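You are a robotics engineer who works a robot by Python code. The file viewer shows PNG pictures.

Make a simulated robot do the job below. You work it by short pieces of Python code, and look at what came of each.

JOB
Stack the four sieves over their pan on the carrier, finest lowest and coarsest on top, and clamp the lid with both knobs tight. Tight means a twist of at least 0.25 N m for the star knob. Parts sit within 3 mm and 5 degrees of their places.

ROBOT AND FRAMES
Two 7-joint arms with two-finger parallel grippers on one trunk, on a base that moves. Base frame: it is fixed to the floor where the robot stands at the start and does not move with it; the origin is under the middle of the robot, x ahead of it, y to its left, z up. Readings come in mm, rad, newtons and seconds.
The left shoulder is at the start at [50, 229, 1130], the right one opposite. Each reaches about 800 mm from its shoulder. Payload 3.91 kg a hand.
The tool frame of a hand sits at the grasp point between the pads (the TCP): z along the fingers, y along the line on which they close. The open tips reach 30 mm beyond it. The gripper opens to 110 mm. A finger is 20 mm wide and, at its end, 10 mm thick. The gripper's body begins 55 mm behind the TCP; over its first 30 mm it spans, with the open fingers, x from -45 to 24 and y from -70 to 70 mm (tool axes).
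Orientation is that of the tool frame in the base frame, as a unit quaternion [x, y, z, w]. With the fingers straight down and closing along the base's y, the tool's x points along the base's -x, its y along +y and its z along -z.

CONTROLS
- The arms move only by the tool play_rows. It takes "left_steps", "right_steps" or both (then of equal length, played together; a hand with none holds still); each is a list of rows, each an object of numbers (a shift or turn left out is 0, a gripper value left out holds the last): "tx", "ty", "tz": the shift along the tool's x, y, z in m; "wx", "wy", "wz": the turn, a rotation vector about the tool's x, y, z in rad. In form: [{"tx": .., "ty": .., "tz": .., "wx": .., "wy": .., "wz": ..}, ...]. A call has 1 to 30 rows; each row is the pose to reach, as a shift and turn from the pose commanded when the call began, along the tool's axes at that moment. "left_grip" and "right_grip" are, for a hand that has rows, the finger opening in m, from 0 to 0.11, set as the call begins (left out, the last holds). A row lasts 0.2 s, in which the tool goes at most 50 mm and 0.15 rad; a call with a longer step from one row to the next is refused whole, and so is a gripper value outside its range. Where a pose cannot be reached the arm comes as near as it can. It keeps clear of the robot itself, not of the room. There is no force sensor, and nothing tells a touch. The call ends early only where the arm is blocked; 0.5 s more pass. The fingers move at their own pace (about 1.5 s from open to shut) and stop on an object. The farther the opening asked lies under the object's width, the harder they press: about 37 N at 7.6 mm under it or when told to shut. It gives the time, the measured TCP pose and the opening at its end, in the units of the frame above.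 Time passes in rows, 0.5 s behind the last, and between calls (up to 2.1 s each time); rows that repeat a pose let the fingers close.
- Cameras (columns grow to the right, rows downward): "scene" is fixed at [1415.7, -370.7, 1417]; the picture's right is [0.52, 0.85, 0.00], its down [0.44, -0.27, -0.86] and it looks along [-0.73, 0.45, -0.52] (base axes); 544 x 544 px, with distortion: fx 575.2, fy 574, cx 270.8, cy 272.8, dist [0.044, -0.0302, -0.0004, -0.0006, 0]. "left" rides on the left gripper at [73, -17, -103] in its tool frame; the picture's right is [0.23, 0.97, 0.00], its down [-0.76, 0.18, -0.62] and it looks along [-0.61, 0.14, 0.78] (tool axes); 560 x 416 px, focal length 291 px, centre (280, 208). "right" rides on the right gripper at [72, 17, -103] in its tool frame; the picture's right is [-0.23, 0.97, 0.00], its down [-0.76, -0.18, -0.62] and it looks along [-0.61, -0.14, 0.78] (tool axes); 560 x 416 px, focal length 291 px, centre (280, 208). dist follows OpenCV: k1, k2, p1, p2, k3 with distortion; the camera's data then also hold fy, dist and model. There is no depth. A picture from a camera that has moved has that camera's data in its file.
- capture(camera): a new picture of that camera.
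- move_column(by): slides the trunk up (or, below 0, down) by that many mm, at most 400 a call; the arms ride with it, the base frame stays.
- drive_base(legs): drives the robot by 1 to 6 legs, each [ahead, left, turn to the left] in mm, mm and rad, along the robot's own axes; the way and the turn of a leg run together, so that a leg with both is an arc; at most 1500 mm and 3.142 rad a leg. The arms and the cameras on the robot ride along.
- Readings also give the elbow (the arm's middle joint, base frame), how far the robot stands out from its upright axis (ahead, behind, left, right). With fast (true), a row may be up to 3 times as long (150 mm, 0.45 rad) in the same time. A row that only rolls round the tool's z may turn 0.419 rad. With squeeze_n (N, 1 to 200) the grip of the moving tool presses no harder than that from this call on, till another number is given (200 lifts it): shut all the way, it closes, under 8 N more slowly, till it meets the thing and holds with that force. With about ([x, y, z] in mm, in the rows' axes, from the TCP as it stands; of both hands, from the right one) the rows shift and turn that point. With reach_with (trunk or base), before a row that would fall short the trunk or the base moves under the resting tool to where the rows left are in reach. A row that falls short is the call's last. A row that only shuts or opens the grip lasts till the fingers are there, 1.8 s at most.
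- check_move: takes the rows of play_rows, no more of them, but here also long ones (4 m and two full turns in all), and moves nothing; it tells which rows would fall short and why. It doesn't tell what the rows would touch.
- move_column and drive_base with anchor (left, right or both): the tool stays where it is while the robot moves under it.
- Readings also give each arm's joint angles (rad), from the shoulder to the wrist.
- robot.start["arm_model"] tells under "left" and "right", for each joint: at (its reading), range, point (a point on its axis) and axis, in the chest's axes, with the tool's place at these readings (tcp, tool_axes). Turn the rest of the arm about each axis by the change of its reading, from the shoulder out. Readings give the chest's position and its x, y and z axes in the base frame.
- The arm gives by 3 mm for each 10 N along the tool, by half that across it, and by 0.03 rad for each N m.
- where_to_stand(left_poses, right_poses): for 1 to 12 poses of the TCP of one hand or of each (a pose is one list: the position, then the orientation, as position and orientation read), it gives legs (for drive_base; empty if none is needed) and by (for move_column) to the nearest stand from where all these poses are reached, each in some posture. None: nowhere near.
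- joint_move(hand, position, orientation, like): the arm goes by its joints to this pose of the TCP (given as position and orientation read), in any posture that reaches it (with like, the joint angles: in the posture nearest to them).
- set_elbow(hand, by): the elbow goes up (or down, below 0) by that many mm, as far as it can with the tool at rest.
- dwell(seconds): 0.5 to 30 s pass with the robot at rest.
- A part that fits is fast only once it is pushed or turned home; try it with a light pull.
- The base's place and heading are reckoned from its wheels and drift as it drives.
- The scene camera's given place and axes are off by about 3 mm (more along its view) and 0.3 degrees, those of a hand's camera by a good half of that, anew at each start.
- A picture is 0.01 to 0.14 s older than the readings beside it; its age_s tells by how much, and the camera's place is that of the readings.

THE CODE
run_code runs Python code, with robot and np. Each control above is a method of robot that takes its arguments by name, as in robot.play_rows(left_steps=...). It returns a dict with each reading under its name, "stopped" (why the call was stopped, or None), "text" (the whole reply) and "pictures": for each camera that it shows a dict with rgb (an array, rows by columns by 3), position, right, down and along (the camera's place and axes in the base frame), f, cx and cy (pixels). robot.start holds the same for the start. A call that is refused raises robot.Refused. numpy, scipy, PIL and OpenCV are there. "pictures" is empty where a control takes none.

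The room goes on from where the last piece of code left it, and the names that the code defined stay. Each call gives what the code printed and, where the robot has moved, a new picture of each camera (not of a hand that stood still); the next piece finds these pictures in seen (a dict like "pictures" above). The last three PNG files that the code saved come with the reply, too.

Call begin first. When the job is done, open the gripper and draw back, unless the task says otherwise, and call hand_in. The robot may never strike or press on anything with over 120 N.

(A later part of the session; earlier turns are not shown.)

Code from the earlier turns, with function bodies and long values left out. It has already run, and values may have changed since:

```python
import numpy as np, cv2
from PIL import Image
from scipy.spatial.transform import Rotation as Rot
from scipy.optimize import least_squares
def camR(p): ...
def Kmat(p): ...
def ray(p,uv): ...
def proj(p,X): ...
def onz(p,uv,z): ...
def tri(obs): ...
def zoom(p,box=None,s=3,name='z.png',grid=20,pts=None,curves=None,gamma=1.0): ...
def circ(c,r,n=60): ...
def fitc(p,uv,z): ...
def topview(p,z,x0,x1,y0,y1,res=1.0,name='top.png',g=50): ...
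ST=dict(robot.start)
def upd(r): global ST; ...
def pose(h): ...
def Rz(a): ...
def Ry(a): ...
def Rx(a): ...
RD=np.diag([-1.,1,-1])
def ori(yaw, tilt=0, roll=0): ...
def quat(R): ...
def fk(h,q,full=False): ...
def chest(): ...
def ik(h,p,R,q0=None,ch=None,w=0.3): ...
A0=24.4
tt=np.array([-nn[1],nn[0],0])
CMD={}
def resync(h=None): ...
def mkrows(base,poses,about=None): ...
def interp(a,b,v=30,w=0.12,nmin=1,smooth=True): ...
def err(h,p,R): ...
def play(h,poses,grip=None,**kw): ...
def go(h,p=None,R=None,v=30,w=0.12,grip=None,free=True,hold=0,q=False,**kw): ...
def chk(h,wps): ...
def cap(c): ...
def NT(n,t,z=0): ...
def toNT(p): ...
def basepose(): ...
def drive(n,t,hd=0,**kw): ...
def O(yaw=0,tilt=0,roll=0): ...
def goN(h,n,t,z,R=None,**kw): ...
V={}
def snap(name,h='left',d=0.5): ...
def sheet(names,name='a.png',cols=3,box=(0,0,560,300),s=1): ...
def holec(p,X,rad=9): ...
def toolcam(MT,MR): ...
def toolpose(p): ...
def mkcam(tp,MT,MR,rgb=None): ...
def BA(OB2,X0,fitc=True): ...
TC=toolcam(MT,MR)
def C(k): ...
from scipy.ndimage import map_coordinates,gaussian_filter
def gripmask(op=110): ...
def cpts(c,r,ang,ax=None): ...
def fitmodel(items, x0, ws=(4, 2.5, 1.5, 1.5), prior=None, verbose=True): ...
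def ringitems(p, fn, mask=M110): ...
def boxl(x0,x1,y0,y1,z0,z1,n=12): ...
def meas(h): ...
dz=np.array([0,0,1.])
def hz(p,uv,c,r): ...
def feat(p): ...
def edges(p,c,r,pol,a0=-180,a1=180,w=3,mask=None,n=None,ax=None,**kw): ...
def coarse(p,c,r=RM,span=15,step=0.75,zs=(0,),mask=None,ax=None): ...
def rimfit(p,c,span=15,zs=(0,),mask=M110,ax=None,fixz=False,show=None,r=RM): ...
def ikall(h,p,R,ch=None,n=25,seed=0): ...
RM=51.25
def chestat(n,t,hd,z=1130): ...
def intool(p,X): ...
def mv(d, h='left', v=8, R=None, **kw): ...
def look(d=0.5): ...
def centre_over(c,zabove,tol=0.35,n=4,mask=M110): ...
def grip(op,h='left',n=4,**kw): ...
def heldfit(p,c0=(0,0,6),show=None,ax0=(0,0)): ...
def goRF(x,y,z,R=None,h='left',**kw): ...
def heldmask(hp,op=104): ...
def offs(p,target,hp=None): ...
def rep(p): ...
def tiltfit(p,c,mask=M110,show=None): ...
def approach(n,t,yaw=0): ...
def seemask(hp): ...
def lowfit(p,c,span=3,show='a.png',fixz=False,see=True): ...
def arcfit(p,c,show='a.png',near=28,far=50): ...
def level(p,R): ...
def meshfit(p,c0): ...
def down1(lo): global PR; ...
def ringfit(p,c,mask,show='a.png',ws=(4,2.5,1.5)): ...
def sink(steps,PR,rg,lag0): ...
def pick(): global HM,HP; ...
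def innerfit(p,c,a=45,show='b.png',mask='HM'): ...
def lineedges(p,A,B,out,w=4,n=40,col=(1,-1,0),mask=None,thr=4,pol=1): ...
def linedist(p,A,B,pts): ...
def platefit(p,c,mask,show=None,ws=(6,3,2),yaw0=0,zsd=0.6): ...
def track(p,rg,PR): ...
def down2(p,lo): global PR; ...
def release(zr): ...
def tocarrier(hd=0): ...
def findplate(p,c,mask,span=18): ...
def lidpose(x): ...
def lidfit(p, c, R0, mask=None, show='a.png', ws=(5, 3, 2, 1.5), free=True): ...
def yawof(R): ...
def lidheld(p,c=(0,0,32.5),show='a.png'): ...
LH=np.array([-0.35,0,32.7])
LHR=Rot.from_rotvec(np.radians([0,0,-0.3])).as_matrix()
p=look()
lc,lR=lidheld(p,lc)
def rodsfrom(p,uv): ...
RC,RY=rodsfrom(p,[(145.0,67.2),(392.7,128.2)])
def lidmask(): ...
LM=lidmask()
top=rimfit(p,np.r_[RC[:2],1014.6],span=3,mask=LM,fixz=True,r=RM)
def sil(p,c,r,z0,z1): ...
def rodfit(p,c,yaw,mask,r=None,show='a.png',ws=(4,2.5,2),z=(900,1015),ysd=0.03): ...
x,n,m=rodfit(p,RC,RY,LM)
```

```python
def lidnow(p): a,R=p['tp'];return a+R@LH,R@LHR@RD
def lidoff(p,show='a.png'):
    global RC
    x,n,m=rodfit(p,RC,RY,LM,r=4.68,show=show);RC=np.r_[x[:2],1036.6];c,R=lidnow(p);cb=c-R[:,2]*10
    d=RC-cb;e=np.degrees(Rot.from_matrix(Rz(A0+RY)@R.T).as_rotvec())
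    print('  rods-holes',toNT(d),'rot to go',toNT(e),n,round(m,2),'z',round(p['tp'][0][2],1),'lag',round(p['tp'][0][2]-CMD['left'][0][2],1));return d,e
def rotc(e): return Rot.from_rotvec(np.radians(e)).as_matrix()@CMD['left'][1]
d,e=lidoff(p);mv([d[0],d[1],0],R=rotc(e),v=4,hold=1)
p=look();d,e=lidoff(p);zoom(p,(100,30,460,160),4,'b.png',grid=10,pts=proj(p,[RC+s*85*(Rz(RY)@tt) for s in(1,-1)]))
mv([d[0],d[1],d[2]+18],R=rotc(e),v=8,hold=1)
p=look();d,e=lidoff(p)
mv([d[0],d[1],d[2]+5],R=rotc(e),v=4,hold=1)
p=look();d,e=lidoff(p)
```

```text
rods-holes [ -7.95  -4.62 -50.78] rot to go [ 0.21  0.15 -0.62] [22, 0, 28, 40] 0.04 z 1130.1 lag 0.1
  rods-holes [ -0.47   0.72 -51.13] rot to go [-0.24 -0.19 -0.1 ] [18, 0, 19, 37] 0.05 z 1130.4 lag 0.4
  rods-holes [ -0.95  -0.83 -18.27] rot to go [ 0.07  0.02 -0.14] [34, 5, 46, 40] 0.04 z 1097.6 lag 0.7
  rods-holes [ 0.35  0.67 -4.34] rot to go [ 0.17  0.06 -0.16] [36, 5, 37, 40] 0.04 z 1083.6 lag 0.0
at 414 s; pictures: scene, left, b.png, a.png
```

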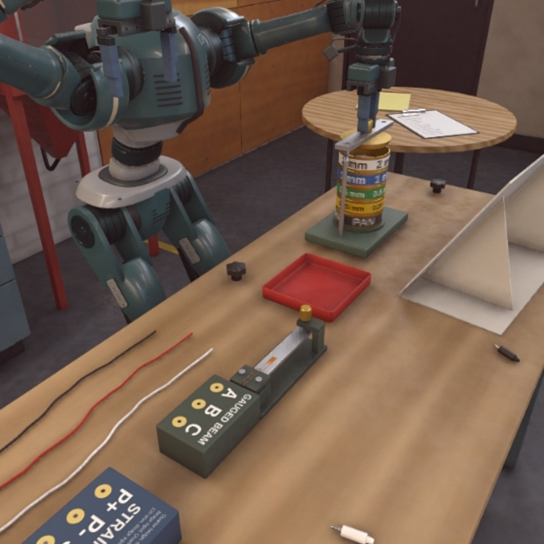

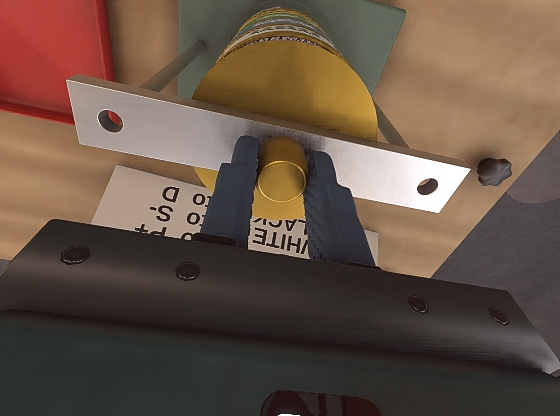

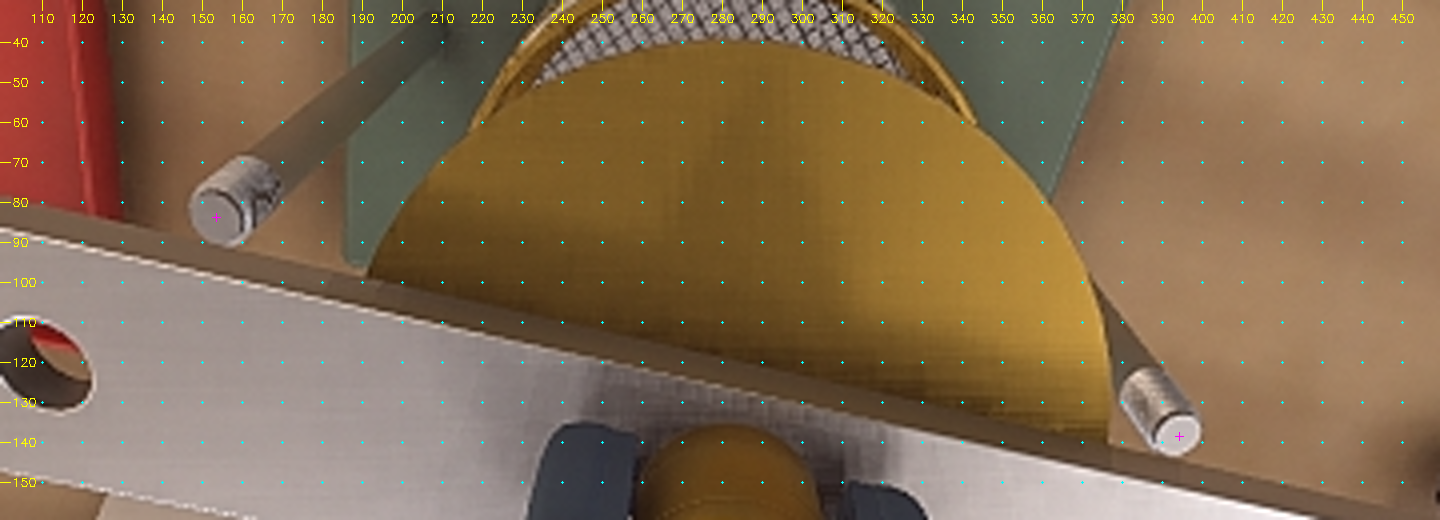

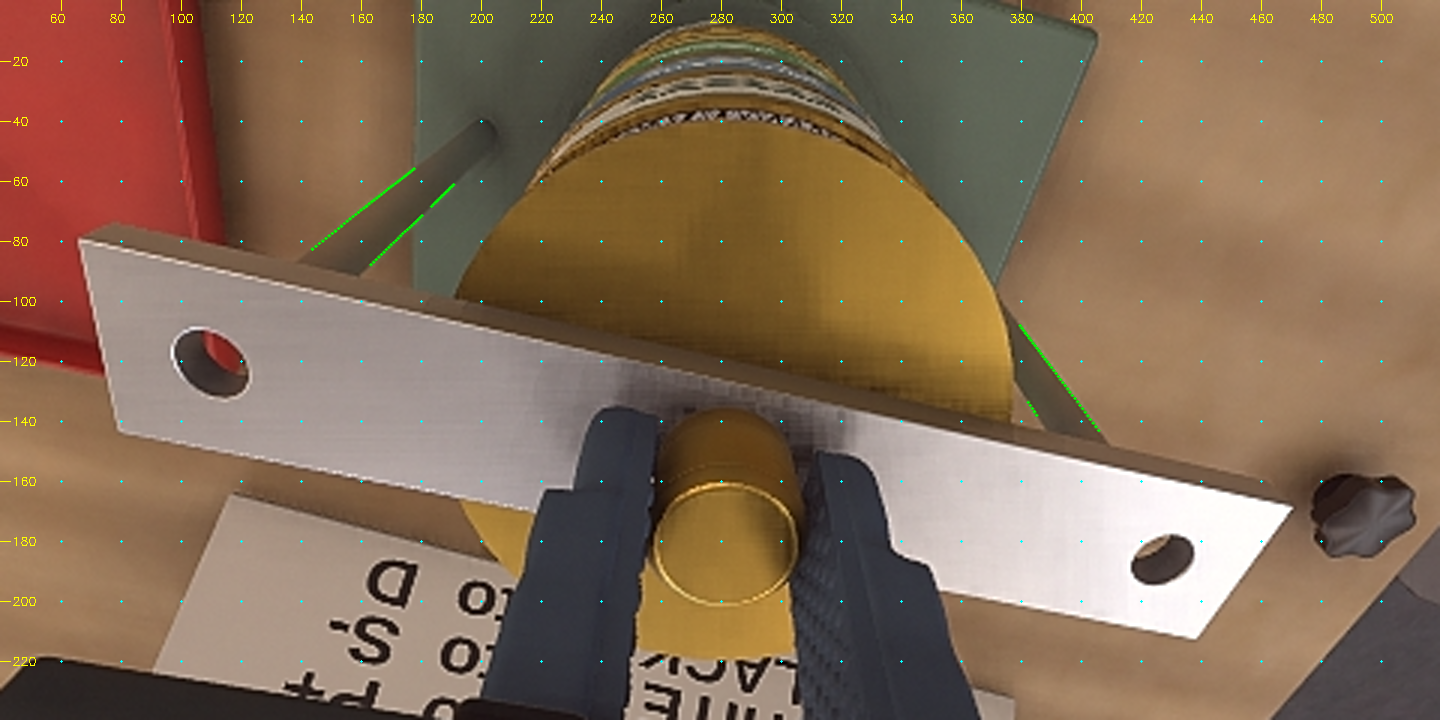

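```python
mv([d[0]*0.7,d[1]*0.7,-2],R=rotc(e*[0.5,0.5,1]),v=2,hold=1);p=look(0);d,e=lidoff(p)
if np.hypot(*d[:2])>0.6: mv([d[0]*0.7,d[1]*0.7,0],hold=1);p=look(0);d,e=lidoff(p)
for s in(2,2,2,2):
    mv([0,0,-s],v=2,hold=1);p=look(0);d,e=lidoff(p)
    if p['tp'][0][2]-CMD['left'][0][2]>2.0: break
```

```text
rods-holes [ 0.58 -0.14 -3.45] rot to go [0.19 0.02 0.37] [37, 5, 8, 37] 0.04 z 1082.8 lag 1.1
  rods-holes [ 0.26 -0.31 -0.91] rot to go [0.19 0.1  0.39] [37, 6, 21, 31] 0.04 z 1080.2 lag 0.6
  rods-holes [0.41 0.12 1.95] rot to go [0.25 0.11 0.19] [37, 6, 35, 35] 0.04 z 1077.4 lag -0.3
  rods-holes [0.53 0.54 3.1 ] rot to go [0.18 0.09 0.16] [37, 6, 14, 34] 0.05 z 1076.2 lag 0.6
  rods-holes [1.14 0.4  4.72] rot to go [0.19 0.22 0.14] [36, 5, 9, 34] 0.05 z 1074.6 lag 1.0
at 417 s; pictures: scene, left, a.png
```

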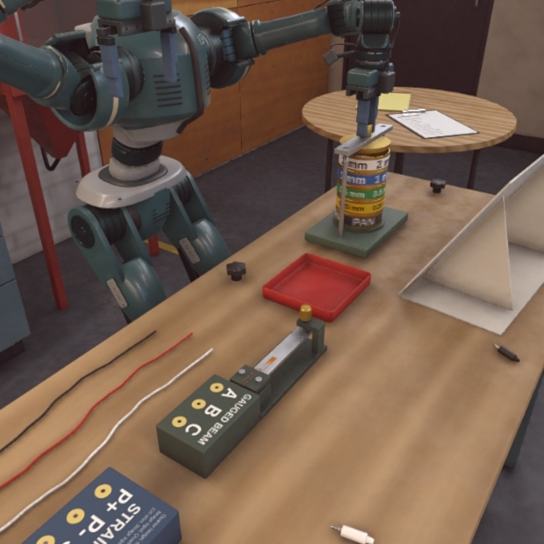

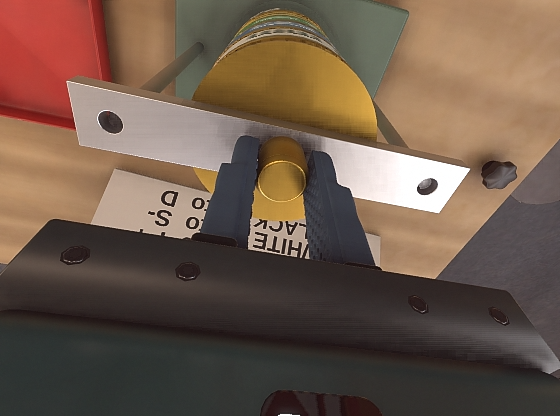

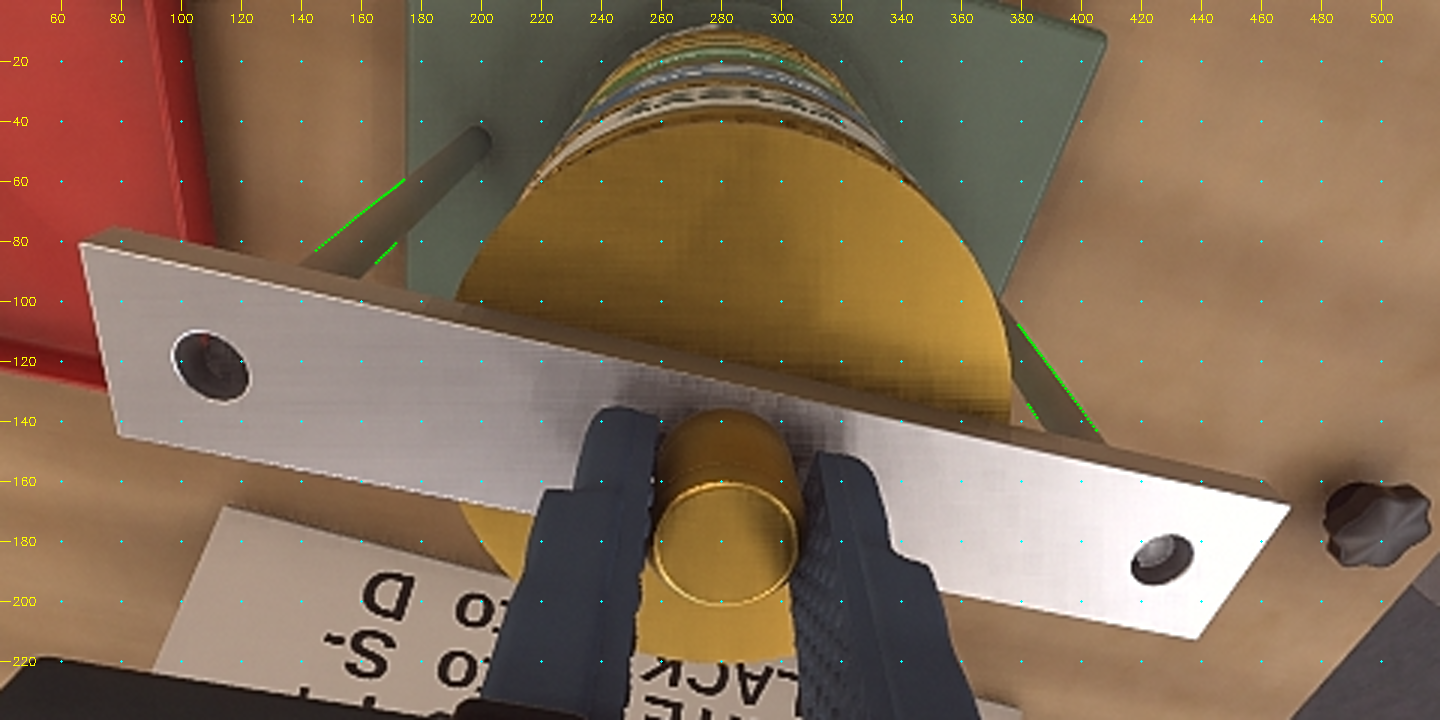

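```python
mv([d[0]*0.7,d[1]*0.7,-2],v=2,hold=1);p=look(0);d,e=lidoff(p)
for s in(3,2,2,2,2,2,1.5,1.5,1):
    k=0.5 if np.hypot(*d[:2])>0.7 else 0
    mv([d[0]*k,d[1]*k,-s],v=2,hold=1);p=look(0);d,e=lidoff(p)
    if p['tp'][0][2]-CMD['left'][0][2]>2.6: break
lc,lR=lidheld(p,lc,show='b.png')
```

```text
rods-holes [0.75 0.11 7.24] rot to go [0.17 0.02 0.34] [37, 5, 8, 28] 0.03 z 1072.1 lag 0.5
  rods-holes [ 0.21  0.08 10.75] rot to go [0.22 0.02 0.26] [37, 6, 14, 29] 0.04 z 1068.5 lag -0.1
  rods-holes [ 0.39 -0.61 10.94] rot to go [0.1  0.09 0.35] [36, 5, 23, 30] 0.04 z 1068.4 lag 1.8
  rods-holes [ 0.06 -0.8  13.59] rot to go [0.2  0.02 0.26] [36, 5, 26, 29] 0.04 z 1065.7 lag 1.1
  rods-holes [-0.15 -0.11 16.3 ] rot to go [ 0.16 -0.07  0.39] [37, 6, 10, 30] 0.05 z 1063.0 lag 0.4
  rods-holes [-0.21  0.15 16.92] rot to go [ 0.12 -0.03  0.3 ] [38, 7, 22, 27] 0.04 z 1062.4 lag 1.8
  rods-holes [-0.34  0.08 18.31] rot to go [ 0.12 -0.02  0.33] [38, 6, 16, 32] 0.05 z 1061.0 lag 2.4
  rods-holes [-0.04 -0.26 18.39] rot to go [ 0.02 -0.01  0.34] [37, 5, 1, 28] 0.05 z 1060.9 lag 3.8
  fit n [39, 25, 36] med res 0.37
  lid in tool [-0.45 -0.78 34.06] [-1.4   1.5  -1.08]
at 423 s; pictures: scene, left, a.png, b.png
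```

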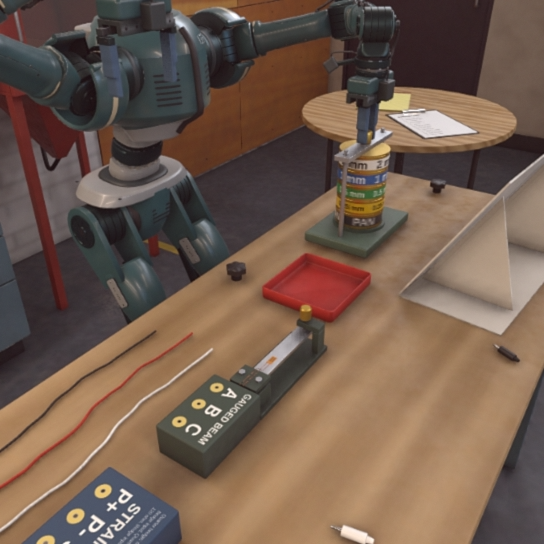

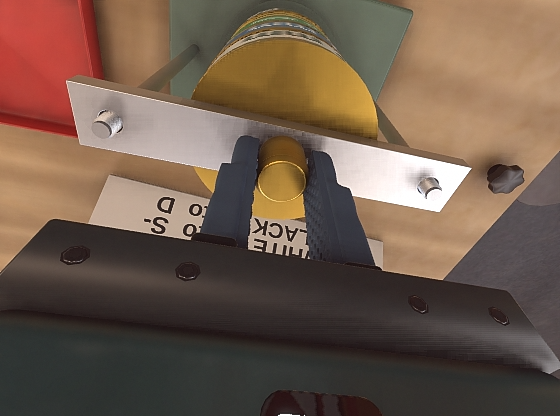

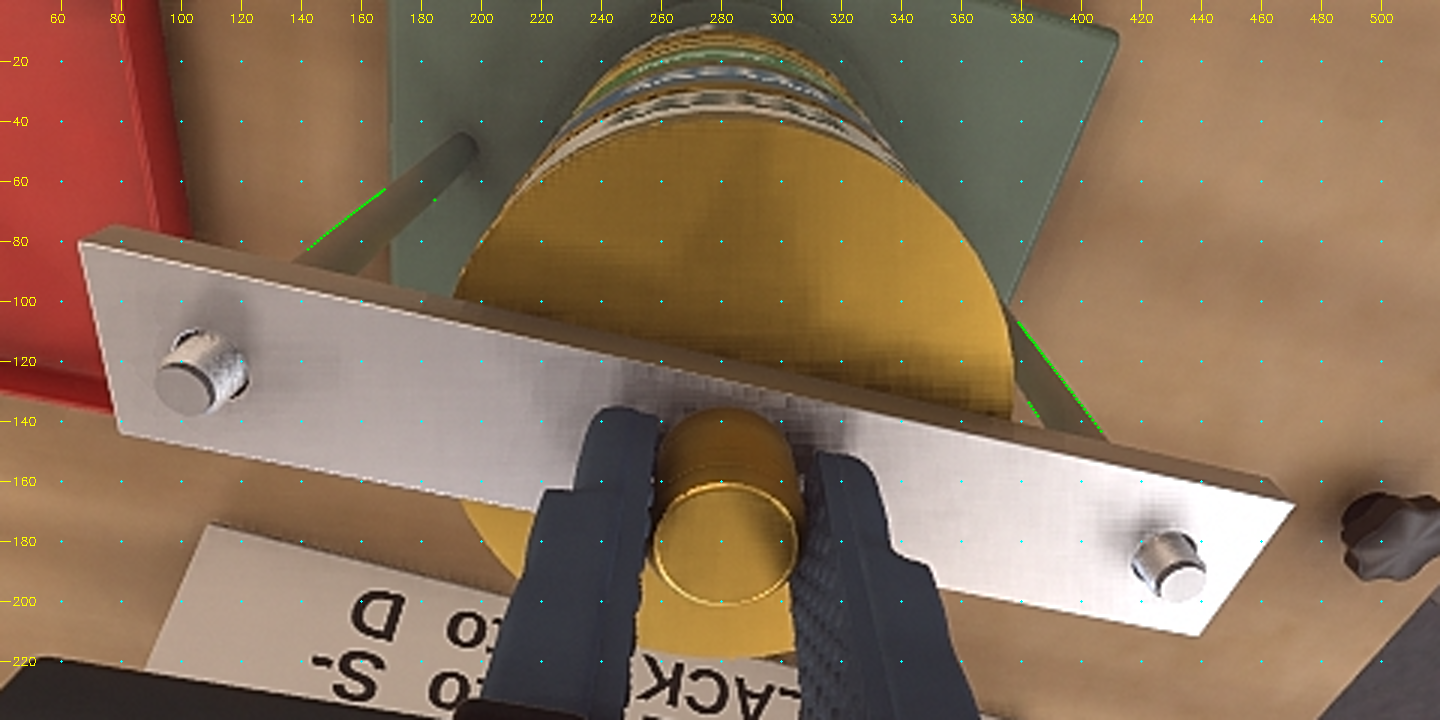

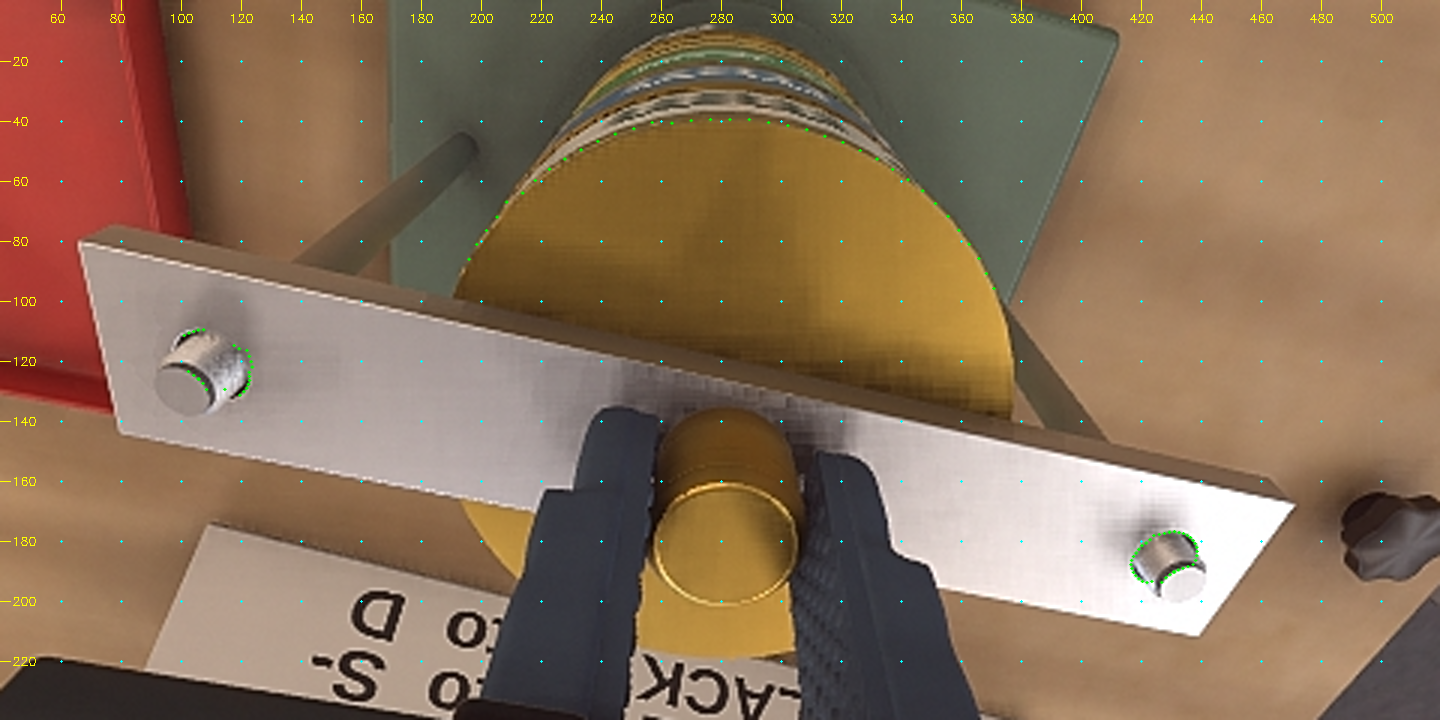

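```python
mv([0,0,2.5],v=2);grip(60,n=5);mv([0,0,45],v=10,hold=1);snap('d0')
goN('left',540,140,1105,O(0,0),grip=110)
print(chk('left',[(NT(585,140,1045),O(0,35))])['text'])
goN('left',585,140,1045,O(0,35),v=15);p=snap('d1')
a=zoom(p,(60,20,500,290),3,'a.png',grid=0,gamma=0.7);Image.fromarray(a[::-1,::-1]).save('a.png')
```

```text
opening 60.3
left NT [ 539.44  140.06 1104.2 ] err [-0.56  0.06 -0.8 ] [ 0.43 -0.38 -0.03] open 110.0 q [ 1.96  0.63 -1.56  1.91  1.94 -1.69  1.31]
every row is in reach
every row is in reach
left NT [ 584.69  140.07 1045.4 ] err [-0.31  0.07  0.4 ] [-0.27  0.04  0.22] open 110.0 q [ 1.89  0.69 -1.73  2.23  1.18 -1.44  1.6 ]
at 432 s; pictures: scene, left, a.png
```

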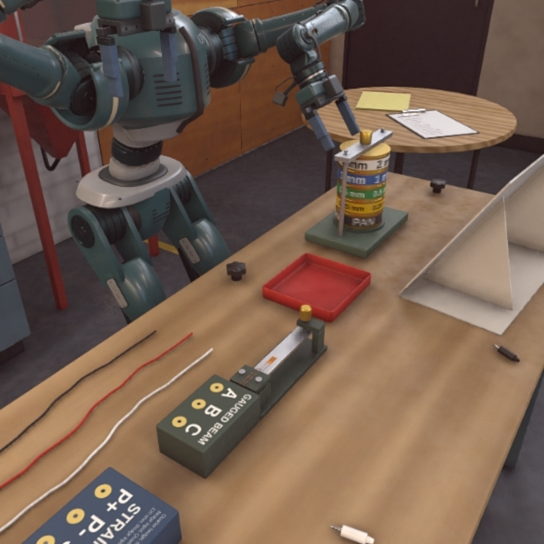

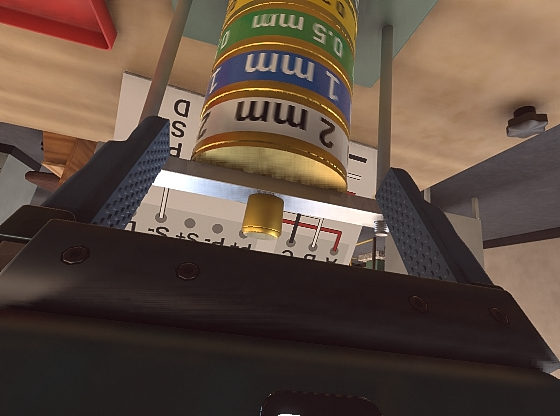

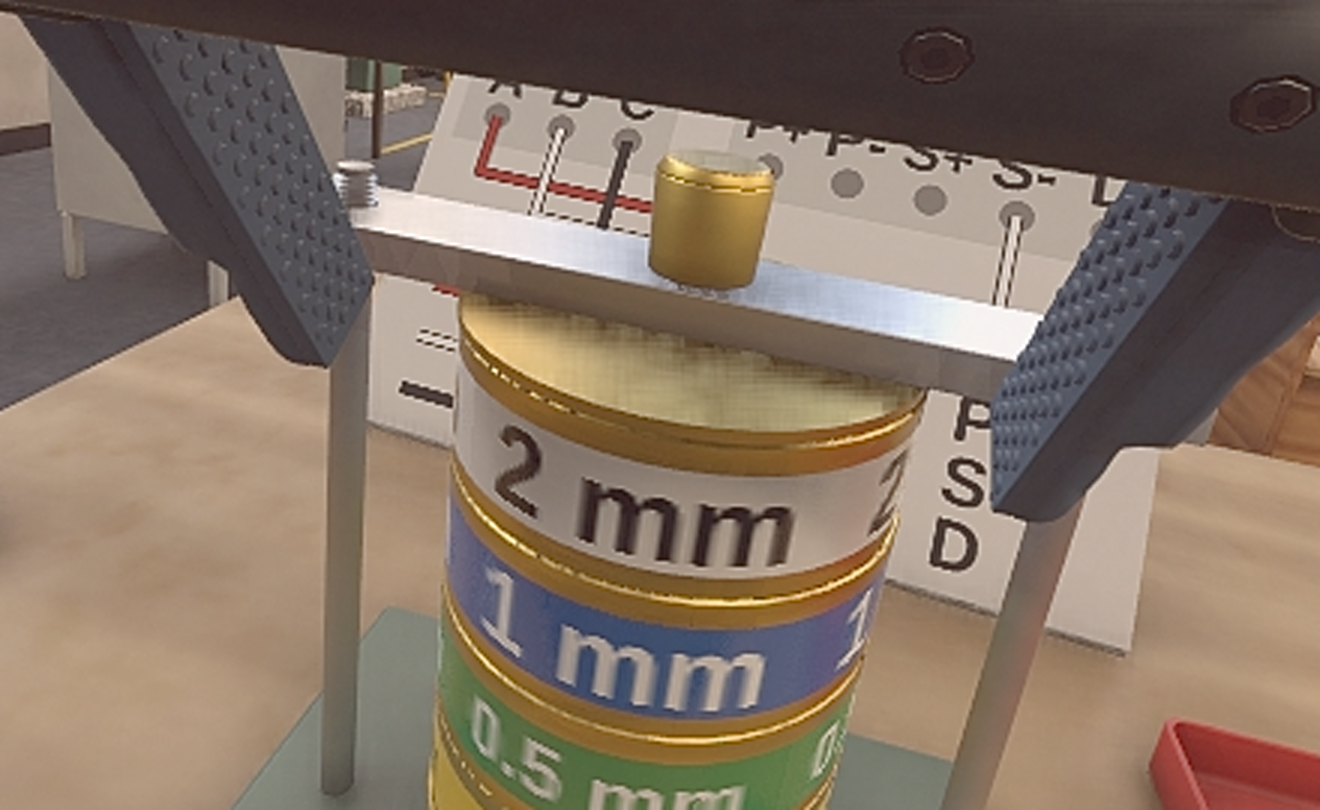

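```python
goN('left',550,150,1110,O(0,5),v=15)
goN('left',580,400,1100,O(0,0))
goN('left',690,455,930,O(0,0));snap('n0')
goN('left',660,455,880,O(0,30),v=15);snap('n1')
zoom(V['n0'],(200,80,360,220),7,'a.png',grid=10,gamma=0.7);zoom(V['n1'],(200,80,360,220),7,'b.png',grid=10,gamma=0.7);
```

```text
left NT [ 550.72  150.65 1110.8 ] err [0.72 0.65 0.8 ] [ 0.08  0.09 -0.13] open 110.0 q [ 1.99  0.66 -1.57  1.93  1.88 -1.67  1.28]
left NT [ 577.88  399.34 1098.2 ] err [-2.12 -0.66 -1.8 ] [ 0.14 -0.09 -0.39] open 110.0 q [ 1.95  1.19 -1.61  1.73  1.76 -1.85  0.56]
left NT [690.33 456.71 930.7 ] err [0.33 1.71 0.7 ] [-0.05  0.22  0.2 ] open 110.0 q [ 1.59  0.96 -1.71  1.16  1.63 -1.46  0.21]
left NT [660.19 456.11 880.3 ] err [0.19 1.11 0.3 ] [-0.32 -0.07  0.02] open 110.0 q [ 1.41  1.32 -1.72  1.71  1.21 -0.8   0.56]
at 441 s; pictures: scene, left, a.png, b.png
```

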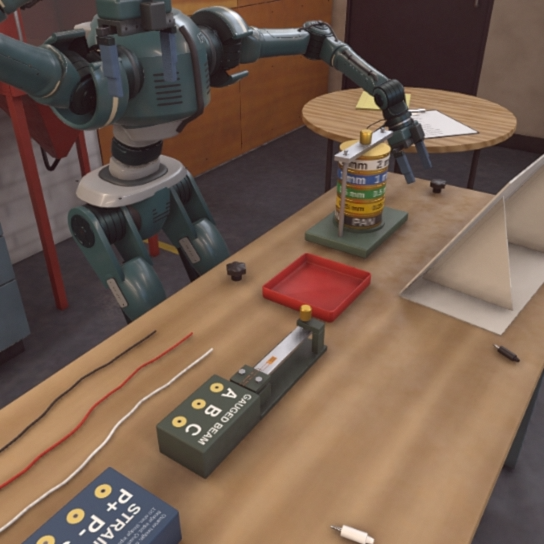

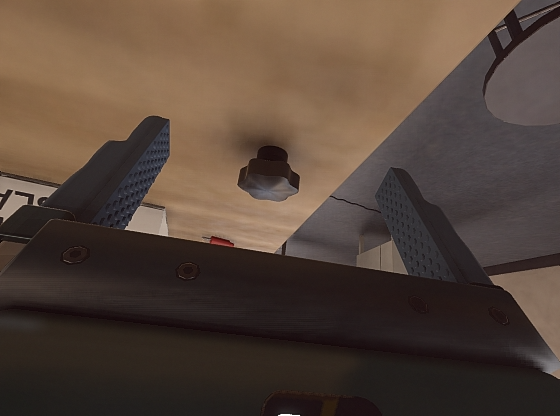

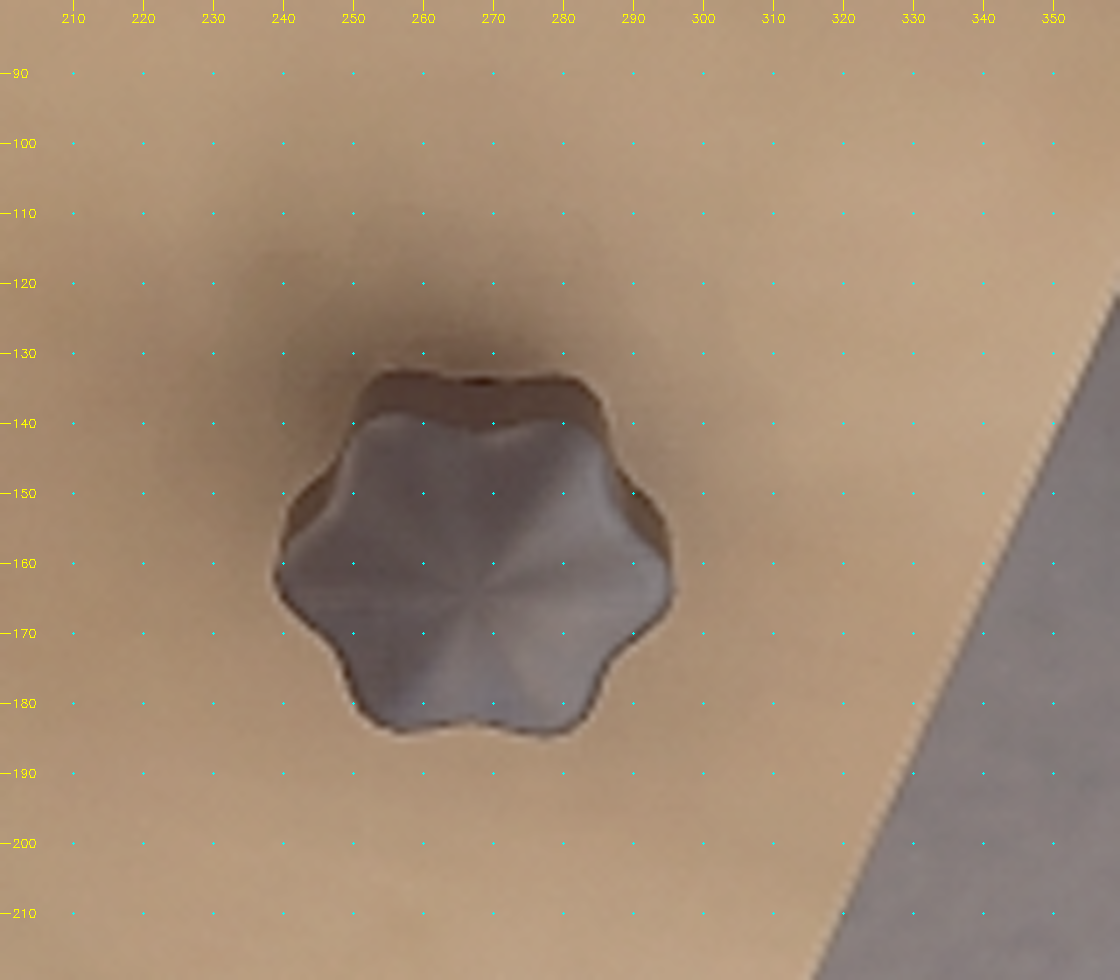

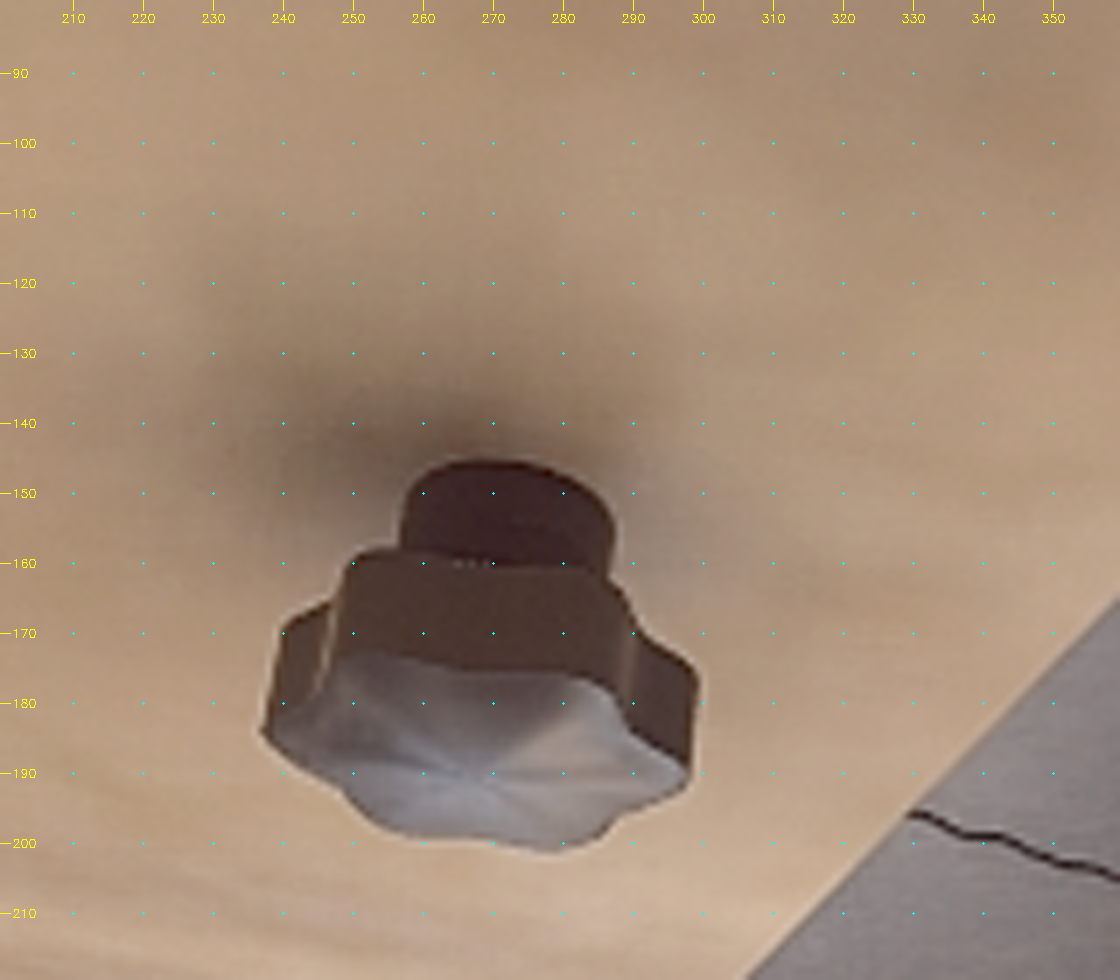

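```python
def star(c,R,r0,a,th,h=0):
    r=r0+a*np.cos(6*th);return np.array(c)+np.c_[r*np.cos(th),r*np.sin(th),np.full(len(th),-h)]@R.T
def curveedges(p,fn,th,w,col,pol=1,mask=None,thr=4,cen=None):
    uv=proj(p,fn(th));tg=proj(p,fn(th+1e-3))-uv;tg/=np.linalg.norm(tg,axis=1,keepdims=True);nr=np.c_[tg[:,1],-tg[:,0]]
    al=proj(p,fn(np.linspace(0,2*np.pi,24,endpoint=False)));ar=np.sum(al[:,0]*np.roll(al[:,1],-1)-al[:,1]*np.roll(al[:,0],-1));nr*=np.sign(ar)
    g=gaussian_filter(p['rgb'].astype(float)@np.array(col,float),0.6);s=np.arange(-w-.5,w+.51,.25);out=[]
    for i,(u,v) in enumerate(uv):
        if not(3<u<556 and 3<v<412) or(mask is not None and not mask[int(round(v)),int(round(u))]): continue
        pr=np.mean([map_coordinates(g,[v+s*nr[i,1]+k*tg[i,1],u+s*nr[i,0]+k*tg[i,0]],order=1,mode='nearest') for k in(-.7,0,.7)],0);dg=pr[4:]-pr[:-4];dg=np.abs(dg) if pol==0 else dg*pol;ss=s[2:-2];j=np.argmax(dg)
        if j in(0,len(dg)-1) or dg[j]<thr: continue
        k=np.arange(max(j-3,0),min(j+4,len(dg)));wt=np.clip(dg[k]-.6*dg[j],0,None);out.append((th[i],*(uv[i]+nr[i]*(ss[k]*wt).sum()/wt.sum()),*nr[i]))
    return np.array(out).reshape(-1,5)
def fitcurves(items,x0,ws=(4,2.5,1.5,1.5),prior=None):
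    # items: (cam, fn(x,th), ths(x), options)
    x=np.array(x0,float)
    for w in ws:
        E=[curveedges(p,lambda th:fn(x,th),ths(x),w,**o) for p,fn,ths,o in items]
        def f(x): return np.concatenate([((proj(p,fn(x,e[:,0]))-e[:,1:3])*e[:,3:5]).sum(1) for(p,fn,ths,o),e in zip(items,E) if len(e)]+([np.atleast_1d(prior(x))] if prior else []))
        r=least_squares(f,x,loss='soft_l1' if w>2 else 'cauchy',f_scale=0.4);x=r.x
    return x,E,np.median(np.abs(r.fun))
def facing(p,c,R,a0,a1,st=3):
    d=R.T@(p['position']-c);return np.arctan2(d[1],d[0])+np.radians(np.arange(a0,a1+.1,st))
a,b=C('n0'),C('n1')
K,res=tri([(a,(267.3,164.5)),(b,(267,190.5))]);print(toNT(K),res)
l1_=onz(a,(295.5,163.5),K[2]-1)-K;l2_=onz(a,(238.5,162),K[2]-1)-K;ph=np.degrees(np.arctan2(*(l1_-l2_)[1::-1]));print(np.linalg.norm(l1_-l2_)/2,ph-A0)
G3=(1/3,1/3,1/3)
items=[]
for q in(a,b,C('l2')):
    items+=[(q,lambda x,th:star(x[:3],Rz(x[3]),x[4],x[5],th),lambda x,q=q:facing(q,x[:3],Rz(x[3]),115,245),dict(col=G3)),
            (q,lambda x,th:star(x[:3],Rz(x[3]),x[4],x[5],th),lambda x,q=q:facing(q,x[:3],Rz(x[3]),-60,60),dict(col=(0,0,1),pol=-1))]
items+=[(a,lambda x,th:star(x[:3],Rz(x[3]),x[4],x[5],th,x[6]),lambda x:facing(a,x[:3],Rz(x[3]),-40,40),dict(col=G3)),(b,lambda x,th:star(x[:3],Rz(x[3]),x[4],x[5],th,x[6]),lambda x:facing(b,x[:3],Rz(x[3]),-40,40),dict(col=G3,pol=0,thr=2)),
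   (b,lambda x,th:star(x[:3],Rz(x[3]),x[7],0,th,x[8]),lambda x:facing(b,x[:3],Rz(x[3]),-85,85),dict(col=G3))]
x,E,m=fitcurves(items,[*(K-dz),ph,20,2,12,11,26],ws=(5,4,2.5,1.5,1.5));print(toNT(x[:3]),x[3]-A0,x[4:],m,[len(e) for e in E]);KX=x.copy()
th=np.radians(np.arange(0,360,5))
for q,nm in((a,'a.png'),(b,'b.png')): zoom(q,(225,120,315,210),11,nm,grid=10,gamma=0.7,curves=[proj(q,star(x[:3],Rz(x[3]),x[4],x[5],th,h)) for h in(0,x[6])]+[proj(q,star(x[:3],Rz(x[3]),x[7],0,th,x[8]))])
```

```text
[724.79 455.39 850.28] [[0.4, 0.1], [-0.5, -0.1]]
20.66700427092937 101.61703894097198
[724.73 455.7  848.11] 100.94345828070303 [19.13  1.72 10.78 10.79 26.88] 0.26321136501801545 [44, 35, 34, 39, 44, 39, 27, 27, 57]
at 441 s; pictures: a.png, b.png
```

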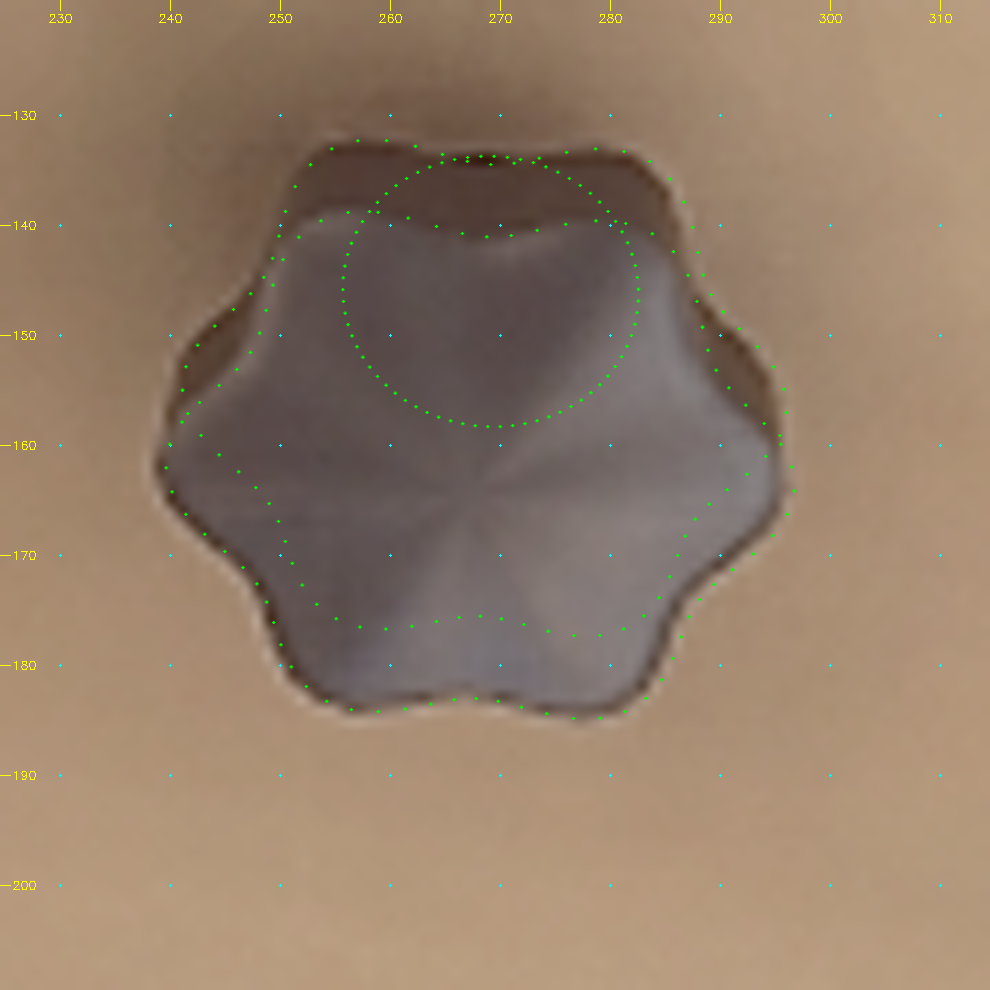

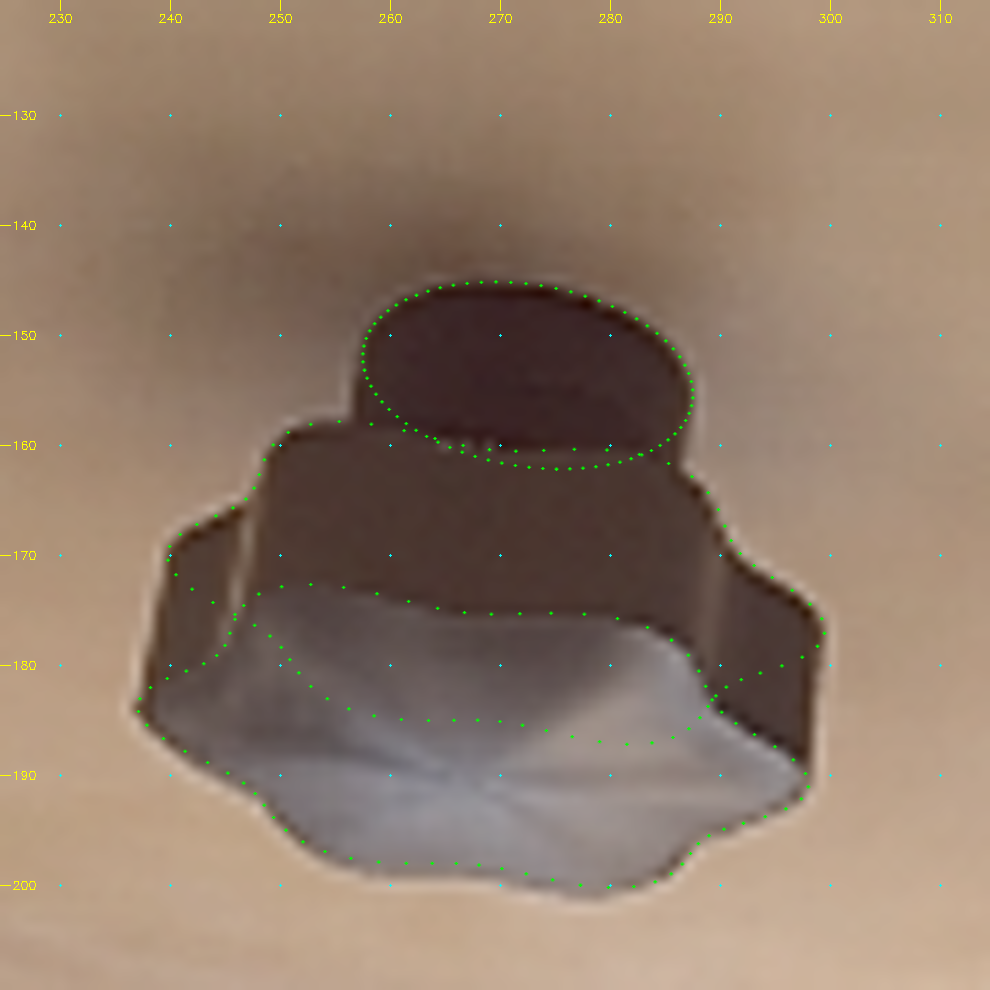

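```python
KR0,KA,KH,KB,KL=19.13,1.72,10.8,10.8,26.6
def knobfit(p,c,R0,mask=None,show='a.png',tilt=False,ws=(5,3,2,1.5),zfix=None,near=60,far=65):
    fr=lambda x:R0@Rot.from_rotvec(np.radians([x[4],x[5],x[3]])).as_matrix()
    it=[(p,lambda x,th:star(x[:3],fr(x),KR0,KA,th),lambda x:facing(p,x[:3],fr(x),180-far,180+far),dict(col=G3,mask=mask)),
        (p,lambda x,th:star(x[:3],fr(x),KR0,KA,th,KH),lambda x:facing(p,x[:3],fr(x),-near,near),dict(col=G3,mask=mask,thr=3))]
    x,E,m=fitcurves(it,[*c,0,0,0],ws=ws,prior=lambda x:np.r_[x[4:6]*(0.3 if tilt else 50),[(x[2]-zfix)/0.3] if zfix is not None else []])
    if show:
        u,v=proj(p,x[:3])[0];zoom(p,(u-75,v-70,u+75,v+55),7,show,grid=10,gamma=0.6,curves=[e[:,1:3] for e in E])
    print('  knob fit',[len(e) for e in E],round(m,2));return x[:3],fr(x)
def phase(R): return np.degrees(np.arctan2(R[1,0],R[0,0]))-A0
KC,KRm=KX[:3].copy(),Rz(KX[3])
goN('left',700,455,930,O(-19,0),v=15,grip=64)
mv(KC+dz*50-CMD['left'][0],v=10,hold=1);p=look();KC,KRm=knobfit(p,KC,KRm);print(toNT(KC),phase(KRm),intool(p,KC))
yk=phase(KRm)-120;RK=O(yk,0)
mv(KC+dz*14-p['tp'][0],R=level(p,RK),v=5,hold=1);p=look();KC,KRm=knobfit(p,KC,KRm);print(toNT(KC),phase(KRm),intool(p,KC),np.degrees(Rot.from_matrix(p['tp'][1]@RK.T).as_rotvec()))
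```

```text
left NT [699.87 453.05 929.1 ] err [-0.13 -1.95 -0.9 ] [ 0.01 -0.23 -0.01] open 64.2 q [ 1.56  0.93 -1.67  1.12  1.61 -1.46 -0.13]
  knob fit [44, 40] 0.07
[725.81 455.53 848.64] 101.22680590477205 [ 0.17  0.15 48.59]
  knob fit [44, 38] 0.09
[725.34 455.7  848.46] 101.09749110731872 [-0.71  0.98 14.53] [ 0.34  0.24 -0.19]
at 448 s; pictures: scene, left, a.png
```

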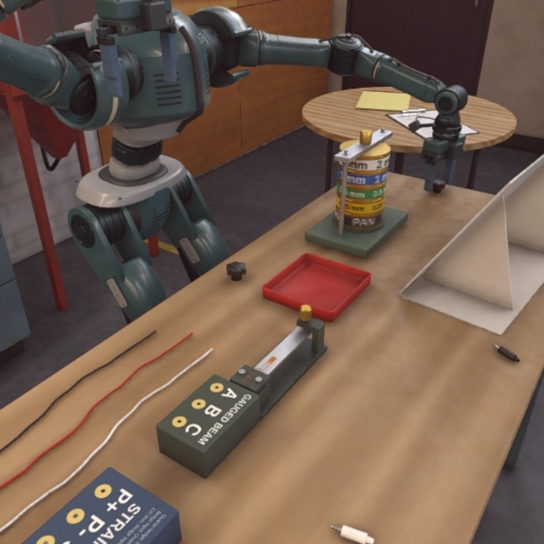

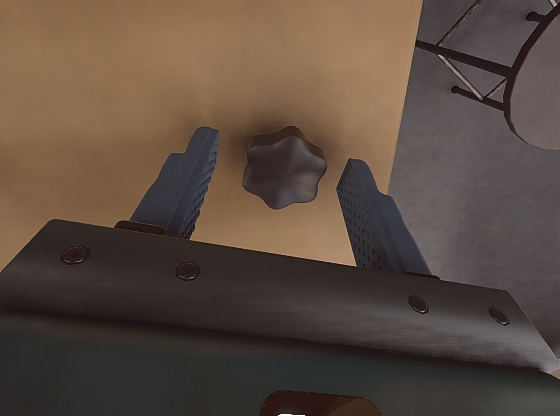

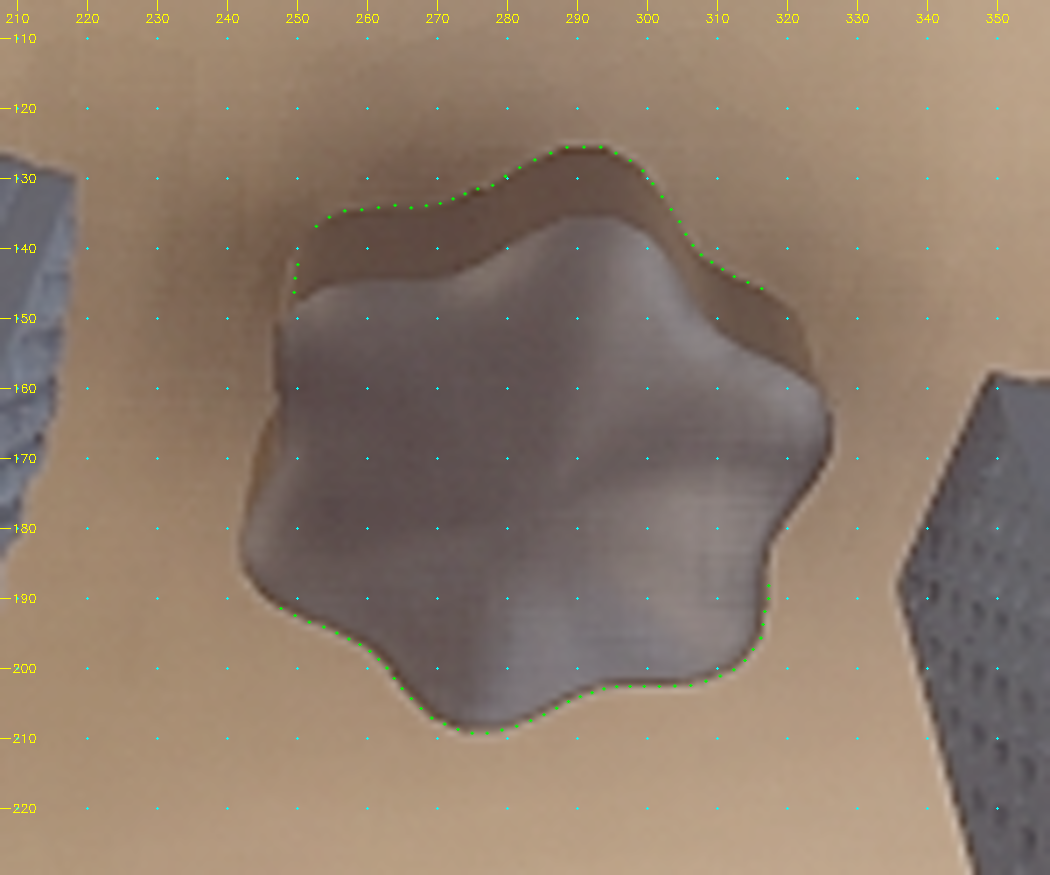

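```python
def knobheld(p,c=(0,0,14.5),show='a.png',tilt=False,**kw):
    q=dict(TC);q['rgb']=p['rgb'];c,R=knobfit(q,np.array(c,float),RD,show=show,tilt=tilt,**kw)
    e=np.degrees(Rot.from_matrix(R@RD.T).as_rotvec());print('  knob in tool',c,e);return c,e
for i in range(3):
    d=KC+dz*14-p['tp'][0]
    if np.hypot(*d[:2])<0.4: break
    mv(d*0.8,R=level(p,RK),hold=1);p=look(0);KC,KRm=knobfit(p,KC,KRm);print(intool(p,KC))
knobheld(p,tilt=True)
grip(0,n=7);p=look();kc,ke=knobheld(p,near=40,far=45)
mv([0,0,30],v=6);p=look();kc,ke=knobheld(p,kc,near=40,far=45)
```

```text
knob fit [44, 40] 0.1
[ 0.12  0.31 14.12]
  knob fit [44, 40] 0.08
  knob in tool [ 0.09  0.29 14.3 ] [-0.39 -0.31  0.08]
opening 38.6
  knob fit [31, 27] 0.09
  knob in tool [ 0.06 -0.07 13.51] [-0.   -0.    0.57]
  knob fit [31, 27] 0.11
  knob in tool [-0.   -0.07 13.59] [-0.   -0.    0.53]
at 453 s; pictures: scene, left, a.png
```

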